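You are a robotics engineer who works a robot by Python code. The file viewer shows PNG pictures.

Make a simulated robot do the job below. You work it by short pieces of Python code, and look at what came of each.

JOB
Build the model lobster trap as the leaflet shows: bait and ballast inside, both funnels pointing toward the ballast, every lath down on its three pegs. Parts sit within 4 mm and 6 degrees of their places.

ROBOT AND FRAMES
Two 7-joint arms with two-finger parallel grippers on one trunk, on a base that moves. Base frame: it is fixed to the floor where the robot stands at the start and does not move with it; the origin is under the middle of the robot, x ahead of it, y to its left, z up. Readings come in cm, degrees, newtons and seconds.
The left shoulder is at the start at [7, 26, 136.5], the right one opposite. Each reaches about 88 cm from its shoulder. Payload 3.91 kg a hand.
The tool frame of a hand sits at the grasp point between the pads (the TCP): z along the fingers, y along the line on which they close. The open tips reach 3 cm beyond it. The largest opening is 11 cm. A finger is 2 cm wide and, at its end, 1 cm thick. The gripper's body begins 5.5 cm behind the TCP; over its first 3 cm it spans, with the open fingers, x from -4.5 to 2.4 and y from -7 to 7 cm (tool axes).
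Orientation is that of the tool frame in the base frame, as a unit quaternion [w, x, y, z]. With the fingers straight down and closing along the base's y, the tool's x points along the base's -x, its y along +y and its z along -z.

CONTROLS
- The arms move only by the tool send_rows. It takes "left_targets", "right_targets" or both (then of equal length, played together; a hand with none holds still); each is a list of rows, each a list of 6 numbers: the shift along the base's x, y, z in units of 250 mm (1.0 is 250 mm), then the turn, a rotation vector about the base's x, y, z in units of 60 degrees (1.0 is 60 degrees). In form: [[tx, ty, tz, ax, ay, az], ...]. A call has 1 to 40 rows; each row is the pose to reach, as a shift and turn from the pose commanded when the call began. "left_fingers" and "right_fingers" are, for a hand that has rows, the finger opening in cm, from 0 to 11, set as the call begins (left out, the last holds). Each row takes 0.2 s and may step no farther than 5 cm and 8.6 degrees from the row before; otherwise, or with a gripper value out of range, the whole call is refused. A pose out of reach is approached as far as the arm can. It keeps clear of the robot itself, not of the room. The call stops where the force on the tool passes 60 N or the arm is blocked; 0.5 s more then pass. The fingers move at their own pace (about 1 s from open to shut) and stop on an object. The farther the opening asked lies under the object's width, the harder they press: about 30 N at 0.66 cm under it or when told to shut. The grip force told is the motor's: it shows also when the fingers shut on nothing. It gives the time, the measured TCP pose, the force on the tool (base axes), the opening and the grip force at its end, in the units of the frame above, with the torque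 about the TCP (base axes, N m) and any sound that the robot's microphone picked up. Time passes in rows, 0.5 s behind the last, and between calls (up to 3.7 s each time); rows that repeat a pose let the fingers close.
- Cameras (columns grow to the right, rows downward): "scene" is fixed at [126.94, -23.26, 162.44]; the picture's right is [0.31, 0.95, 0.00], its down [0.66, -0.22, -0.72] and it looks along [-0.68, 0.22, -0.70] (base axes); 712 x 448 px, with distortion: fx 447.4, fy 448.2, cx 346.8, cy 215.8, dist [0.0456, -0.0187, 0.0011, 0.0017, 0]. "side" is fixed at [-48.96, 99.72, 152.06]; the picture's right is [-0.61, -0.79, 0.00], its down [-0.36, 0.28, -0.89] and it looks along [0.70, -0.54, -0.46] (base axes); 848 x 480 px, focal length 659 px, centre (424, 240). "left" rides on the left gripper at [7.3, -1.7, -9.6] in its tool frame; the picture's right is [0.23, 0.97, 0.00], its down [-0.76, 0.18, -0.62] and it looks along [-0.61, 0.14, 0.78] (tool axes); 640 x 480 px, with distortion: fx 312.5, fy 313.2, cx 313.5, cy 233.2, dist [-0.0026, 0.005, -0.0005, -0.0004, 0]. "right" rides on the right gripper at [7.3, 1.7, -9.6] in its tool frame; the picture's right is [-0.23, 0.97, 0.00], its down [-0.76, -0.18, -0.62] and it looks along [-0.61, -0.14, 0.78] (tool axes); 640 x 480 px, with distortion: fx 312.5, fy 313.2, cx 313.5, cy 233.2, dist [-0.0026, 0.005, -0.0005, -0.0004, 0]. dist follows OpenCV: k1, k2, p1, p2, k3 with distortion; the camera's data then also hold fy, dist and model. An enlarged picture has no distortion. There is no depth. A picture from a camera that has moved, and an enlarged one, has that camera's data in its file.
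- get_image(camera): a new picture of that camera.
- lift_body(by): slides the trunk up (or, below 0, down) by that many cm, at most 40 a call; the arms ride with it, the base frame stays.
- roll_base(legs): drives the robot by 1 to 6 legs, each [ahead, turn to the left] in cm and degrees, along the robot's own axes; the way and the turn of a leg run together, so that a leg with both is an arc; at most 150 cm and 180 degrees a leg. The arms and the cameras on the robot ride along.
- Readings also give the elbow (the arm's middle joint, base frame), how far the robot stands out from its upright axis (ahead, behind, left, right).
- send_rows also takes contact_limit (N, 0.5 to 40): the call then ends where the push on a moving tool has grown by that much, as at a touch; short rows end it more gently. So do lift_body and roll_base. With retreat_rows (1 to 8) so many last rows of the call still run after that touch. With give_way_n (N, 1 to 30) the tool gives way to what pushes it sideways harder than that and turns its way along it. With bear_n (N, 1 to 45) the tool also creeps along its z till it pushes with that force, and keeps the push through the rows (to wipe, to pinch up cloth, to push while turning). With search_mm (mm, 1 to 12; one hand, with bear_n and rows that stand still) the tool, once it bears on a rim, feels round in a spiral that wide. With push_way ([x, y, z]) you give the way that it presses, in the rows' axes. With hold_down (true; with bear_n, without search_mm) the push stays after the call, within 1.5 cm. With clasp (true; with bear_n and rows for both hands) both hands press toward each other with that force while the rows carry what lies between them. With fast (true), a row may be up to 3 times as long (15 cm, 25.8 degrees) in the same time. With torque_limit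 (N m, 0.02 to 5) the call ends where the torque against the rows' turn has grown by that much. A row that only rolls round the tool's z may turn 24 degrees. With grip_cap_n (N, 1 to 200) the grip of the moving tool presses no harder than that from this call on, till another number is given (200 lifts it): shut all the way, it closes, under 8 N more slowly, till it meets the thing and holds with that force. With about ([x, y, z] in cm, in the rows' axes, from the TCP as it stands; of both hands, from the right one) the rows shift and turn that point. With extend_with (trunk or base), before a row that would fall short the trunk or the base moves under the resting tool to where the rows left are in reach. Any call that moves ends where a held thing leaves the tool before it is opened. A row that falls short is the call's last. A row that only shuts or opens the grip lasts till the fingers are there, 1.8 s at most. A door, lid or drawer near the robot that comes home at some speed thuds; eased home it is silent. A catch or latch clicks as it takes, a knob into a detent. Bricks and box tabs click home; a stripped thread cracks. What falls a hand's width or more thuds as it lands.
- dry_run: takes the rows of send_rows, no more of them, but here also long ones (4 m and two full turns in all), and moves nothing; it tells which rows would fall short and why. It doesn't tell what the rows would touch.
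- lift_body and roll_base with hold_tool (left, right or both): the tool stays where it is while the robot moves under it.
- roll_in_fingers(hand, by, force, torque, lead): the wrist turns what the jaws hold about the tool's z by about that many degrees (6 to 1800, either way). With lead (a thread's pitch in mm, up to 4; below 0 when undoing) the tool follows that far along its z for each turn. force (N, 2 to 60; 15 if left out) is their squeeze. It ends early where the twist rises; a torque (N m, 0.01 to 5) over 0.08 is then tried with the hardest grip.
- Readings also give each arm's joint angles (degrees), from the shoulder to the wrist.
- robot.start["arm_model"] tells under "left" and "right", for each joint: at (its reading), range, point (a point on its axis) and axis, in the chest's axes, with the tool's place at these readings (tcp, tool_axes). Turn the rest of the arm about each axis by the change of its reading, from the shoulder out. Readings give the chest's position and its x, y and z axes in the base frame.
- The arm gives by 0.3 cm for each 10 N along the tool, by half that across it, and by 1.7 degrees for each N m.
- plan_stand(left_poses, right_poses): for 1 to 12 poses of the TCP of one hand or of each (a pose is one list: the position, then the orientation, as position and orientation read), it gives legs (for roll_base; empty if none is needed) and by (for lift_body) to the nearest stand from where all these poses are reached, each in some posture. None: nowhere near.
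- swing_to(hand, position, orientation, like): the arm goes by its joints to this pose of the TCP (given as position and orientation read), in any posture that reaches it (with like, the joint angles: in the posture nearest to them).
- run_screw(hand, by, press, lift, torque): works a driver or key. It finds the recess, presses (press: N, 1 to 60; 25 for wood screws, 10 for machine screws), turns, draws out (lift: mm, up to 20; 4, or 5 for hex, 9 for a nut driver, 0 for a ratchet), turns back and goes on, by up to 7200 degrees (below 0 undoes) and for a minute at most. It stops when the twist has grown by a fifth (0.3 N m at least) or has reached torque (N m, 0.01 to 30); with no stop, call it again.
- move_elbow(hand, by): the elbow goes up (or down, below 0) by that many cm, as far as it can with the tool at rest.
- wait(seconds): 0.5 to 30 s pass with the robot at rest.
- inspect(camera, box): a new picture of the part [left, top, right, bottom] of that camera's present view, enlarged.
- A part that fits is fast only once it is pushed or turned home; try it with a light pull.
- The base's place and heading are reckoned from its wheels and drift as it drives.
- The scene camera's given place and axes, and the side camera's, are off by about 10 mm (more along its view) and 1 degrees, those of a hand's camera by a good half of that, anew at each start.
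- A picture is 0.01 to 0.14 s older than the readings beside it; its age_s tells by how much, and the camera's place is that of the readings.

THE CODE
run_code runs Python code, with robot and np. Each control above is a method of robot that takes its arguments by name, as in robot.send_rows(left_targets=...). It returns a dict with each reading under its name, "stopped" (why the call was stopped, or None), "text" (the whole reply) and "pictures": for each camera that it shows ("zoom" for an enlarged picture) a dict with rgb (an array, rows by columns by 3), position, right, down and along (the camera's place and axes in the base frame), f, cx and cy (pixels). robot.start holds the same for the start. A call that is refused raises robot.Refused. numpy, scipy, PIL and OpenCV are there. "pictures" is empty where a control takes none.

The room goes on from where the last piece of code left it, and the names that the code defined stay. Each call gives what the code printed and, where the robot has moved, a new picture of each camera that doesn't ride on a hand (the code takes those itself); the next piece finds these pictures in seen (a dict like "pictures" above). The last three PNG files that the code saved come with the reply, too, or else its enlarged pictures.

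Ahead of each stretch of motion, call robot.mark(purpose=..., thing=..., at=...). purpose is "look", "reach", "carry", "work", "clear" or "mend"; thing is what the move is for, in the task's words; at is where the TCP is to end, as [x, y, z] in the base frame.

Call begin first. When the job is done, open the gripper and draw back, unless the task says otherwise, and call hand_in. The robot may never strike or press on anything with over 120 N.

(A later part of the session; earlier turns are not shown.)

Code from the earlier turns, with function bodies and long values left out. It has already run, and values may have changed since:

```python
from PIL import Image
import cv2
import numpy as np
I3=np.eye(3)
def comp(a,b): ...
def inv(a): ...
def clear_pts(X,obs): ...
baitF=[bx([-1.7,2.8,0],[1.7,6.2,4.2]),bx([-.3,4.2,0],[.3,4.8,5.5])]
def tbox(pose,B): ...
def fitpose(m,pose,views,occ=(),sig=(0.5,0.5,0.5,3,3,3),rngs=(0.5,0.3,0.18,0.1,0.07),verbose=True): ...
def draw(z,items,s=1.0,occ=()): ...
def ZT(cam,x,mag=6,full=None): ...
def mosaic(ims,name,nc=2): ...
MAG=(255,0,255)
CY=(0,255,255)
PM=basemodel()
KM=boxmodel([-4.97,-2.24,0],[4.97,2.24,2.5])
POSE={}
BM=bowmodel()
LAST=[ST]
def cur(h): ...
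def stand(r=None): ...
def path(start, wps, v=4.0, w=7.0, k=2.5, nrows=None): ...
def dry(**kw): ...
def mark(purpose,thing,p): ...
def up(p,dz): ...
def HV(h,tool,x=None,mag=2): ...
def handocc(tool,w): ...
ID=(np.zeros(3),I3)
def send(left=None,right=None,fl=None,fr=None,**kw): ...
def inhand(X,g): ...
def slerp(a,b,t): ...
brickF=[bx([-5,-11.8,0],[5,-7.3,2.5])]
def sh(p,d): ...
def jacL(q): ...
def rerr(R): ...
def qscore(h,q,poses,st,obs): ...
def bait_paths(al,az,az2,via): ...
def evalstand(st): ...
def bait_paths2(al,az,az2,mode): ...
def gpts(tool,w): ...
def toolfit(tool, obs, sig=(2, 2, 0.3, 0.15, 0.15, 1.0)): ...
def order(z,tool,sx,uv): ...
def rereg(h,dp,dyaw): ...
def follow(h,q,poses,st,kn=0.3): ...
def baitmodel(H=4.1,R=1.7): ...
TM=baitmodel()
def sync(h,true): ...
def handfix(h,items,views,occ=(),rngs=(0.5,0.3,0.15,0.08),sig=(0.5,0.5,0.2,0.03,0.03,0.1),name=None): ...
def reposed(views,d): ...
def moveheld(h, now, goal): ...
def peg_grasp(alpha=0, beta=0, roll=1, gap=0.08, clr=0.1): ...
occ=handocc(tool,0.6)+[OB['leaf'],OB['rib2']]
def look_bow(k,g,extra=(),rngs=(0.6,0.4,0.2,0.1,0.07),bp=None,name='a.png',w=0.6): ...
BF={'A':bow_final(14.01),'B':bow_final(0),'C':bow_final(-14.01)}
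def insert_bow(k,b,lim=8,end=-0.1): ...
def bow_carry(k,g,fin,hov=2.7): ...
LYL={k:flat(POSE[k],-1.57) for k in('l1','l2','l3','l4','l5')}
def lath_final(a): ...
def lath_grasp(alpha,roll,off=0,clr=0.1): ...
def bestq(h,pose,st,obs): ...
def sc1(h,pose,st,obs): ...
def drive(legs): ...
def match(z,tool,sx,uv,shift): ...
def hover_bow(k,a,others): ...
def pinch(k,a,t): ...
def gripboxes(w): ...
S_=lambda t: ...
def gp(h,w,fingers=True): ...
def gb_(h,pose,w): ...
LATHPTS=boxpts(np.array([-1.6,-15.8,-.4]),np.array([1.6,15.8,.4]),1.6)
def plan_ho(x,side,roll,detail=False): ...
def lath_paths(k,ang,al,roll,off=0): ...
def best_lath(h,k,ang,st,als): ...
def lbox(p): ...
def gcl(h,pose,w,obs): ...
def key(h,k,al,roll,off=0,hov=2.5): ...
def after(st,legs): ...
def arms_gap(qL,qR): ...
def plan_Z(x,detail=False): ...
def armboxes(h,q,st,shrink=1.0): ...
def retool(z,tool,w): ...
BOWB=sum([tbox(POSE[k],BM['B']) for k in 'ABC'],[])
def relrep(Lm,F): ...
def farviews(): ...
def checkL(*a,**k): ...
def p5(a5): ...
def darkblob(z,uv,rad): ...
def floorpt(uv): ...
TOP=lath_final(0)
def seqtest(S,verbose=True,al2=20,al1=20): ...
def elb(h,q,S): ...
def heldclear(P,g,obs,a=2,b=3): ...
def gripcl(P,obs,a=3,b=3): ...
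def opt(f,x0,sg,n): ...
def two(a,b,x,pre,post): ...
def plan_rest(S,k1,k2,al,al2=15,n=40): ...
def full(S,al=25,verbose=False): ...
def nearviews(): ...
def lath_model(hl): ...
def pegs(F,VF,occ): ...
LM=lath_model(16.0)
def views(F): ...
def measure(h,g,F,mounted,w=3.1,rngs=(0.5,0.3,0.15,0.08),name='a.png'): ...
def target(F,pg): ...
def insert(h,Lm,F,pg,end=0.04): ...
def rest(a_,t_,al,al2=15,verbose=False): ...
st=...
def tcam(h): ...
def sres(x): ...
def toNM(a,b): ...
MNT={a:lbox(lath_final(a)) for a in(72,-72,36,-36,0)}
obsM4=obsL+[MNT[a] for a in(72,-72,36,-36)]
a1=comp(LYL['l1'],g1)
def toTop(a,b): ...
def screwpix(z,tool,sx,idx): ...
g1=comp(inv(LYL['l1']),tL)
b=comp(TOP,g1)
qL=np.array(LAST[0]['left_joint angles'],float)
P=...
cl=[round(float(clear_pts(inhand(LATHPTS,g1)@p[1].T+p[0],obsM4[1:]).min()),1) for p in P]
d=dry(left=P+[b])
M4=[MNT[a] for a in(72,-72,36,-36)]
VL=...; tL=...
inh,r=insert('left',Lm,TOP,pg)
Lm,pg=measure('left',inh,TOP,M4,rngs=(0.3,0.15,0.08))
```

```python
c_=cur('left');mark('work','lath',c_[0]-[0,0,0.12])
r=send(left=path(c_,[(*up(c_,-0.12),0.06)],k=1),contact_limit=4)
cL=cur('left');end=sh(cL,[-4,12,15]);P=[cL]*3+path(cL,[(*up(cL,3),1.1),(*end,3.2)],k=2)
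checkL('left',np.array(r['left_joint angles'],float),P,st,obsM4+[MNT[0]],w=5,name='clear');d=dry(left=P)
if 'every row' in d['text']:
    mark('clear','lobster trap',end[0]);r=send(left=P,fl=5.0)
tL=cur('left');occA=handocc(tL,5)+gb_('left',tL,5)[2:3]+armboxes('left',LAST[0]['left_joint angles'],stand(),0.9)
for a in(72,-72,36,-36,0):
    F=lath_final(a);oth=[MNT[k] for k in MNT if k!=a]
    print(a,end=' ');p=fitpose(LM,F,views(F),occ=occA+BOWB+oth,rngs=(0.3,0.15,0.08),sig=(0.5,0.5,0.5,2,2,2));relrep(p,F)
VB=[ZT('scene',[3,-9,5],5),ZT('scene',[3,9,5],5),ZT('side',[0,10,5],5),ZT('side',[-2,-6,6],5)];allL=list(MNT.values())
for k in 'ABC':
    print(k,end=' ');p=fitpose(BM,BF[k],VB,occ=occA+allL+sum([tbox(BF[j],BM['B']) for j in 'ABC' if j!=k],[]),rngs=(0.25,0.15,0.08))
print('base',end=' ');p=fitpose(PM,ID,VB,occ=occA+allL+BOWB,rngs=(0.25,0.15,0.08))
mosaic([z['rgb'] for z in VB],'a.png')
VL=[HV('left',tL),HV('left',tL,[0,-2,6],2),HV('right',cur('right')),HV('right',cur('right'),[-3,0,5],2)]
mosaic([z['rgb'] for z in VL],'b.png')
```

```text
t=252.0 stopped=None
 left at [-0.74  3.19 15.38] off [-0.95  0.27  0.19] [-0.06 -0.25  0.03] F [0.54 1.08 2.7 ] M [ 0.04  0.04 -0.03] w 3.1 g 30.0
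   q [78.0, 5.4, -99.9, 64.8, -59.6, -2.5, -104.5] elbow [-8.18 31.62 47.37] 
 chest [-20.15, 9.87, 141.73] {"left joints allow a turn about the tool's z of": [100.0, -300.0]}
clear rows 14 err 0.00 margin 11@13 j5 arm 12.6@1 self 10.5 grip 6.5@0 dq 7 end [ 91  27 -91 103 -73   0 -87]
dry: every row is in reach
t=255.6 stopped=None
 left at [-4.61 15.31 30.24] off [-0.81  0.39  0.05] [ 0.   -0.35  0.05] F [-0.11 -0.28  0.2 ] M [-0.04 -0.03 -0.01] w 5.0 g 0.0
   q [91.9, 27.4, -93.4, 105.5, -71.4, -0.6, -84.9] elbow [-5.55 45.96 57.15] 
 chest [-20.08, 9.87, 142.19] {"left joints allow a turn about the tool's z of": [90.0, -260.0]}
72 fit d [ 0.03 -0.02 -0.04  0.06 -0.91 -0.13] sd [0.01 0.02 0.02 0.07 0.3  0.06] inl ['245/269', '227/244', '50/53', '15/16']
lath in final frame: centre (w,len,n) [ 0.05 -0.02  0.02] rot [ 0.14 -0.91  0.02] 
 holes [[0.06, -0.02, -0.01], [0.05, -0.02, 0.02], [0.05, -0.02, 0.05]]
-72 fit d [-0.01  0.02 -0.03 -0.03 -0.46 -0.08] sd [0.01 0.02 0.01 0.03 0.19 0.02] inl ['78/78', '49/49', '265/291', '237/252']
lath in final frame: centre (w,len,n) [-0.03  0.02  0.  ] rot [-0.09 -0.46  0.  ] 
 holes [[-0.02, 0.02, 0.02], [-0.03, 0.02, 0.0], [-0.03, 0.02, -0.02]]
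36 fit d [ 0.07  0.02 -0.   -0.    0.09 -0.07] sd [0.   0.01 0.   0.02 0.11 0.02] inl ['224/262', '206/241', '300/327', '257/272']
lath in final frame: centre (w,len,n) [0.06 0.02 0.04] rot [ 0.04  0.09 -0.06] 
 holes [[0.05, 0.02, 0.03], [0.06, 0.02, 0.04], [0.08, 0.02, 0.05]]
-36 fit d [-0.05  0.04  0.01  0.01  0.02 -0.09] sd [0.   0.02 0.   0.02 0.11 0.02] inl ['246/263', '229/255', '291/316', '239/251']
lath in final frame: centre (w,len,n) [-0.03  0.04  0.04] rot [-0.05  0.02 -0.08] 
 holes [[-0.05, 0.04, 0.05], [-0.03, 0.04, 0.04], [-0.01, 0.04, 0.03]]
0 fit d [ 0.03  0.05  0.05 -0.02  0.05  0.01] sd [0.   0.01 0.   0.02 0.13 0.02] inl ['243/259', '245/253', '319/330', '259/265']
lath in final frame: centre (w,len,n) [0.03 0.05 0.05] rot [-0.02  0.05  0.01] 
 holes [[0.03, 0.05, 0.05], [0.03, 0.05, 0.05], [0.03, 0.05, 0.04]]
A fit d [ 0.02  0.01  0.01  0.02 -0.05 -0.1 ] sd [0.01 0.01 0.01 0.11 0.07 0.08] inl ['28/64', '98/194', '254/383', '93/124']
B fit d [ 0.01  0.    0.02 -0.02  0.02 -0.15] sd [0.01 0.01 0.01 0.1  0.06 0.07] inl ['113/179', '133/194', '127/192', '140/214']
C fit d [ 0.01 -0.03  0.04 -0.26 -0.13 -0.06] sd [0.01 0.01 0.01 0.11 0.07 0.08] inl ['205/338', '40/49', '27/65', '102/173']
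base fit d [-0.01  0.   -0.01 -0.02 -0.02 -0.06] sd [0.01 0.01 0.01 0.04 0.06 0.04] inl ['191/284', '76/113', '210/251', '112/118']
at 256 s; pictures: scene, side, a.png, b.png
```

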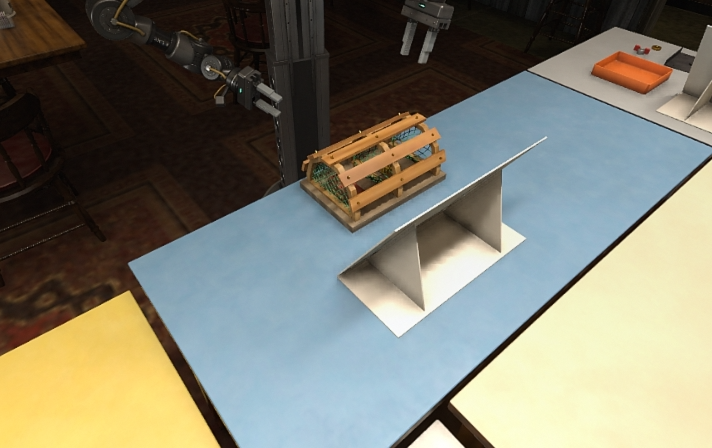

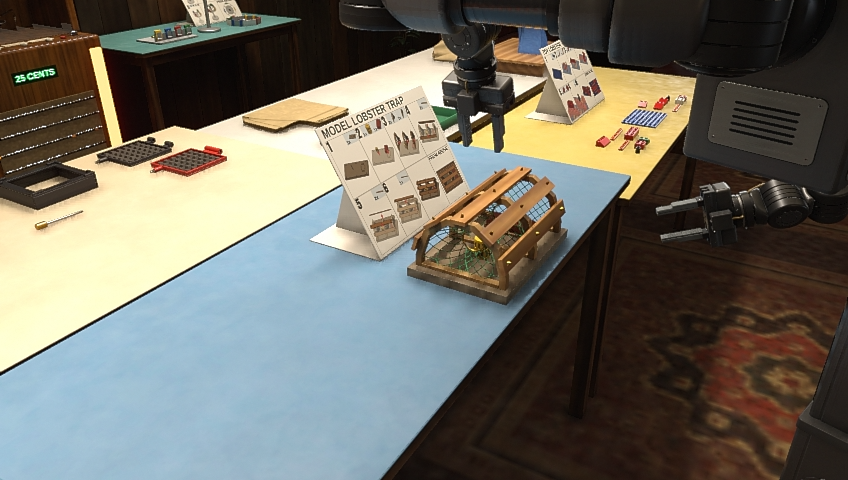

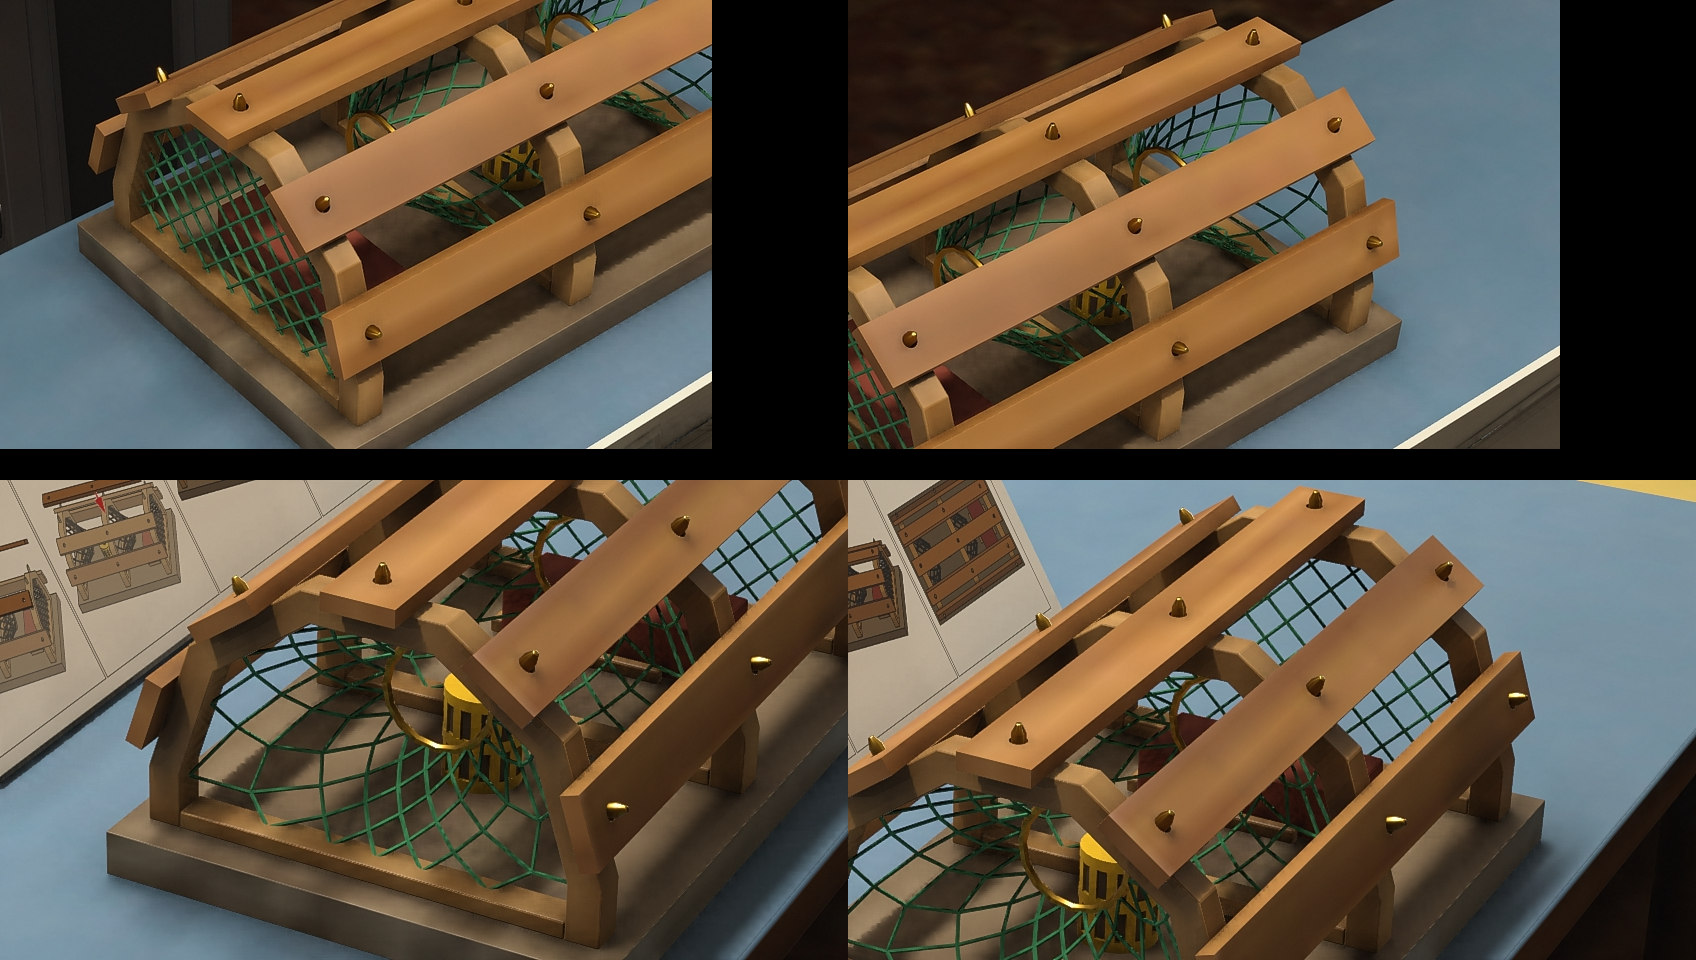

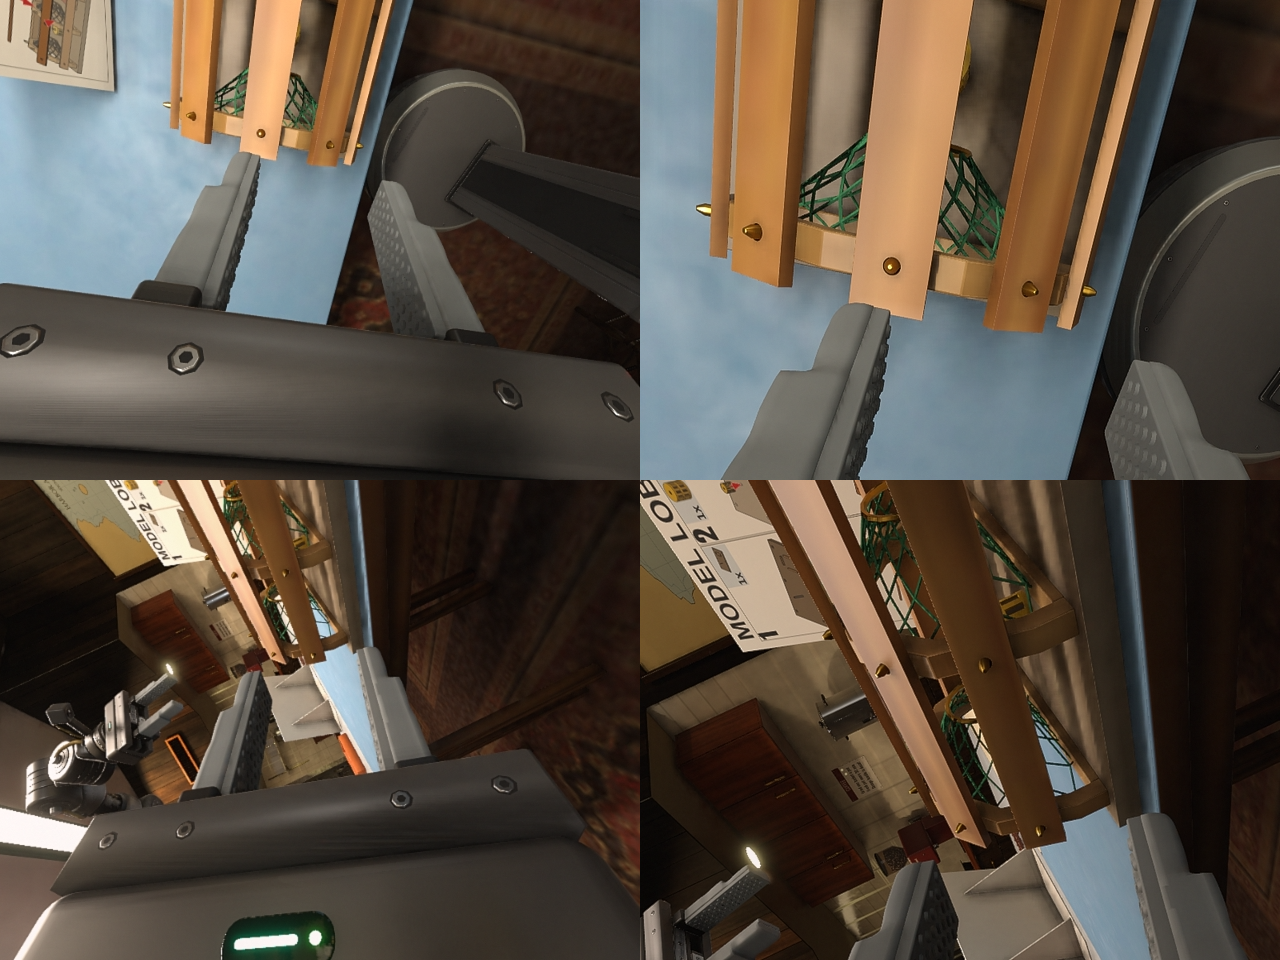

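```python
Vb=[ZT('side',baitF[0]+[0,0,2],6),ZT('scene',baitF[0]+[0,0,2],6),ZT('side',brickF[0],6),ZT('scene',brickF[0],6)]
occ=allL+BOWB+occA
print('bait',end=' ');pb=fitpose(TM,baitF,Vb[:2],occ=occ,rngs=(0.25,0.15,0.08),sig=(0.3,0.3,0.3,2,2,0.1))
print('ballast',end=' ');pk=fitpose(KM,brickF,Vb[2:],occ=occ,rngs=(0.25,0.15,0.08),sig=(0.3,0.3,0.3,2,2,2))
mosaic([draw(z,[(TM,baitF,MAG),(KM,brickF,CY)],occ=occ) for z in Vb],'a.png')
Image.fromarray(cv2.resize(ZT('side',[25,-12,9],6)['rgb'],None,fx=1.5,fy=1.5,interpolation=cv2.INTER_CUBIC)).save('b.png')
```

```text
Traceback (most recent call last):
  File "code148", line 1, in <module>
    Vb=[ZT('side',baitF[0]+[0,0,2],6),ZT('scene',baitF[0]+[0,0,2],6),ZT('side',brickF[0],6),ZT('scene',brickF[0],6)]
                  ~~~~~~~~^~~~~~~~
TypeError: can only concatenate tuple (not "list") to tuple
at 256 s; pictures: none, as the robot has not moved
```

```python
print(type(baitF[0]),type(brickF[0]))
def getp(x):
    while not(isinstance(x[0],np.ndarray) and x[0].shape==(3,)): x=[y for y in x if isinstance(y,(tuple,list))][0]
    return x
bF=getp(baitF);kF=getp(brickF);print(bF[0],kF[0],POSE['brick'][0])
Vb=[ZT('side',bF[0]+[0,0,2],6),ZT('scene',bF[0]+[0,0,2],6),ZT('side',kF[0],6),ZT('scene',kF[0],6)]
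occ=allL+BOWB+occA
print('bait',end=' ');pb=fitpose(TM,bF,Vb[:2],occ=occ,rngs=(0.25,0.15,0.08),sig=(0.3,0.3,0.3,2,2,0.1))
print('ballast',end=' ');pk=fitpose(KM,kF,Vb[2:],occ=occ,rngs=(0.25,0.15,0.08),sig=(0.3,0.3,0.3,2,2,2))
mosaic([draw(z,[(TM,bF,MAG),(KM,kF,CY)],occ=occ) for z in Vb],'a.png')
Image.fromarray(cv2.resize(ZT('side',[25,-12,9],6)['rgb'],None,fx=1.5,fy=1.5,interpolation=cv2.INTER_CUBIC)).save('b.png')
```

```text
<class 'tuple'> <class 'tuple'>
[0.  4.5 2.1] [ 0.   -9.55  1.25] [-0.03 -9.59  0.04]
bait fit d [-0.08  0.14 -0.14  4.08 -0.48 -0.  ] sd [0.05 0.07 0.05 5.67 2.57 0.2 ] inl ['16/23', '2/7']
ballast fit d [-0.1   0.09 -0.03  1.4   0.12 -0.51] sd [0.03 0.03 0.02 0.6  0.34 0.44] inl ['27/65', '24/79']
at 256 s; pictures: a.png, b.png
```

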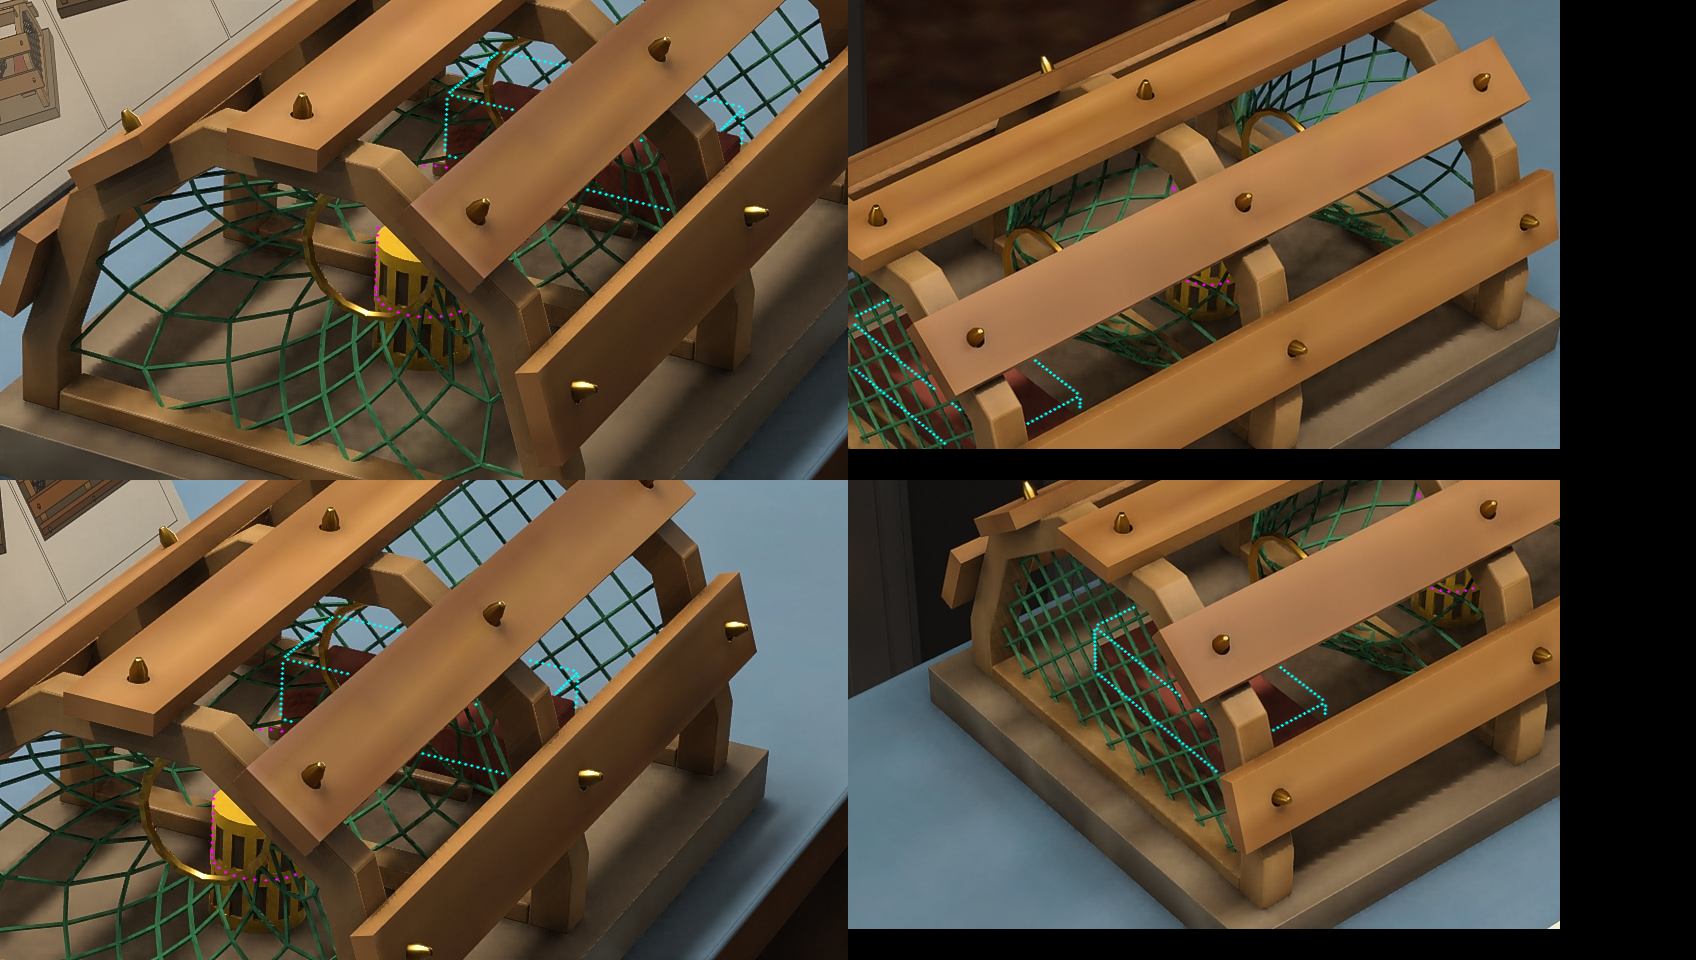

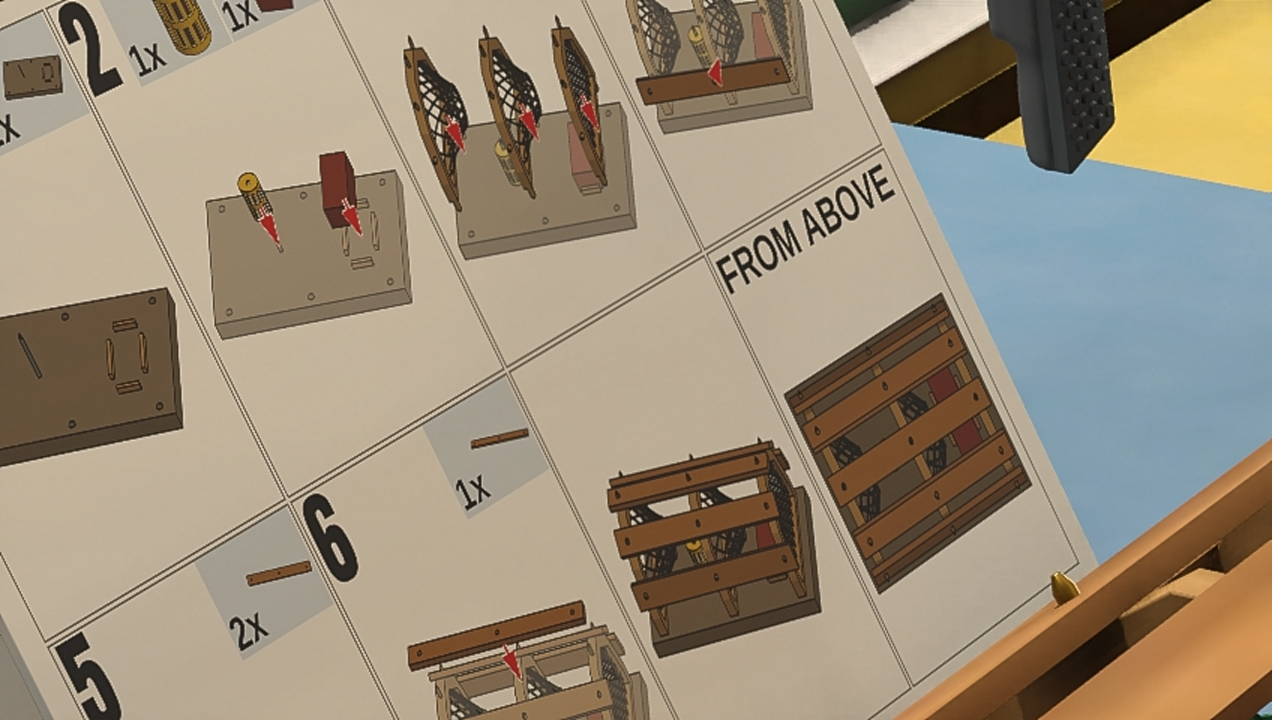

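```python
bF=(np.array([0,4.5,0.]),I3);kF=(np.array([0,-9.55,0.]),kF[1])
print('bait',end=' ');pb=fitpose(TM,bF,Vb[:2],occ=occ,rngs=(0.25,0.15,0.08),sig=(0.3,0.3,0.3,2,2,0.1))
print('ballast',end=' ');pk=fitpose(KM,kF,Vb[2:],occ=occ,rngs=(0.25,0.15,0.08),sig=(0.3,0.3,0.3,2,2,2))
mosaic([draw(z,[(TM,bF,MAG),(KM,kF,CY)],occ=occ) for z in Vb],'a.png')
```

```text
bait fit d [0.01 0.06 0.03 1.73 0.62 0.  ] sd [0.02 0.03 0.03 1.15 1.06 0.2 ] inl ['37/42', '10/13']
ballast fit d [ 0.01  0.    0.05  0.49  0.37 -0.25] sd [0.03 0.03 0.02 0.5  0.29 0.34] inl ['31/54', '42/78']
at 256 s; pictures: a.png
```

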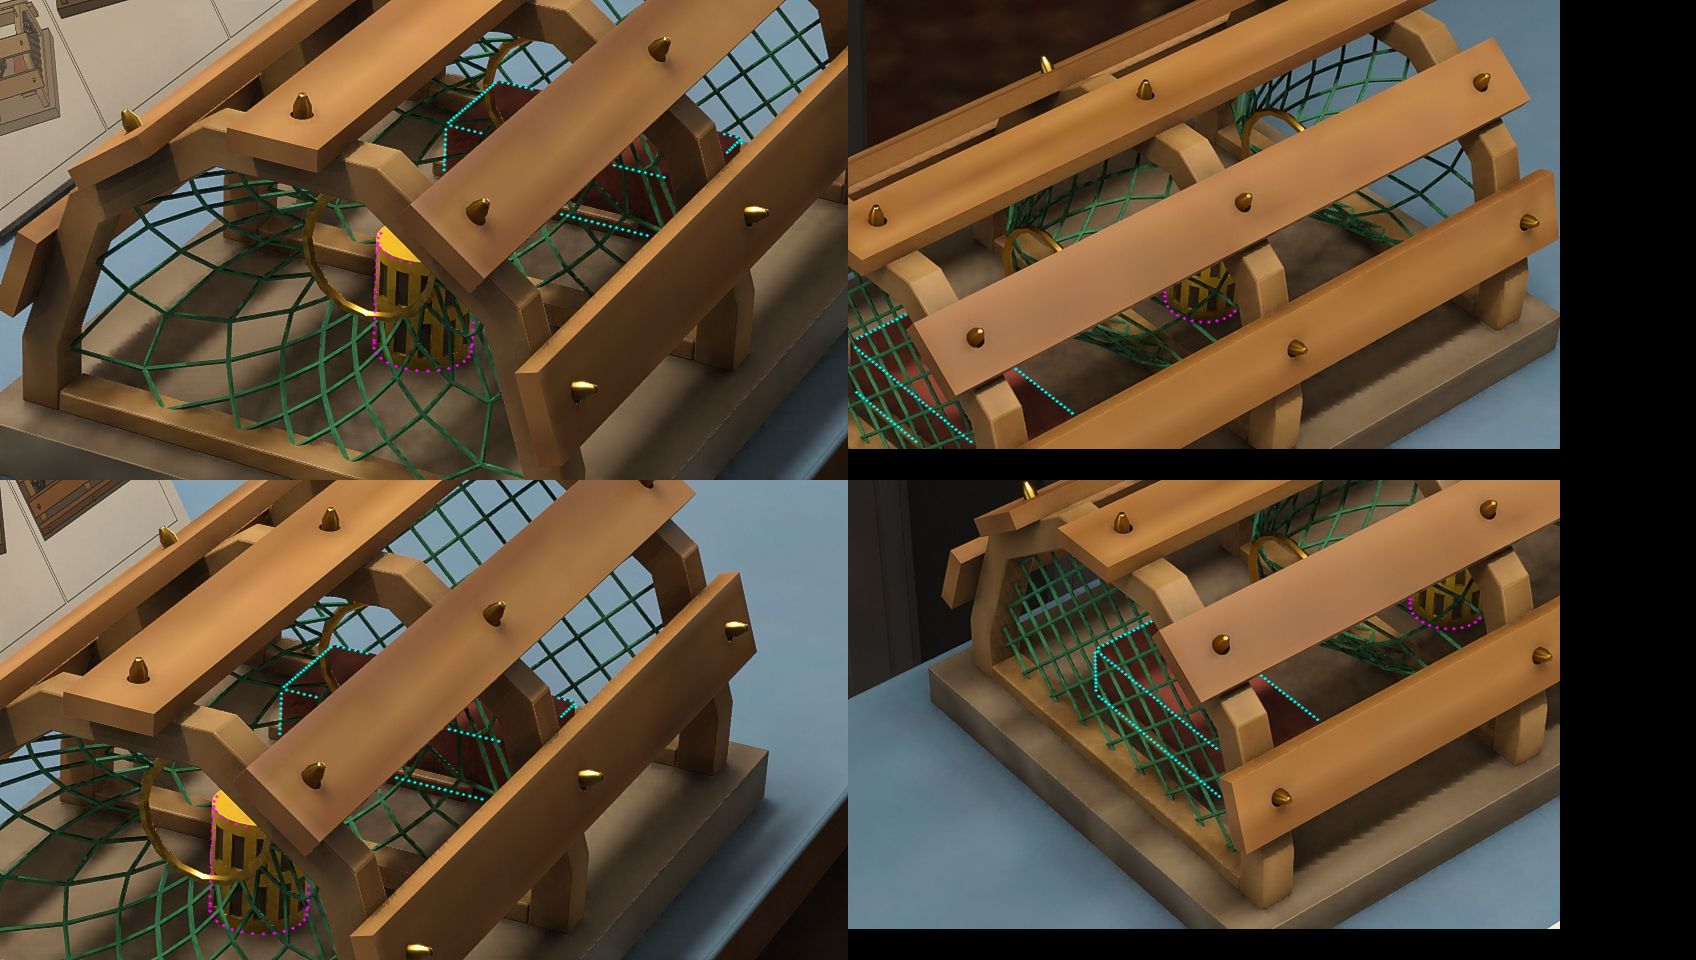

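Request:
hand_in()

```text
Handed in.
```

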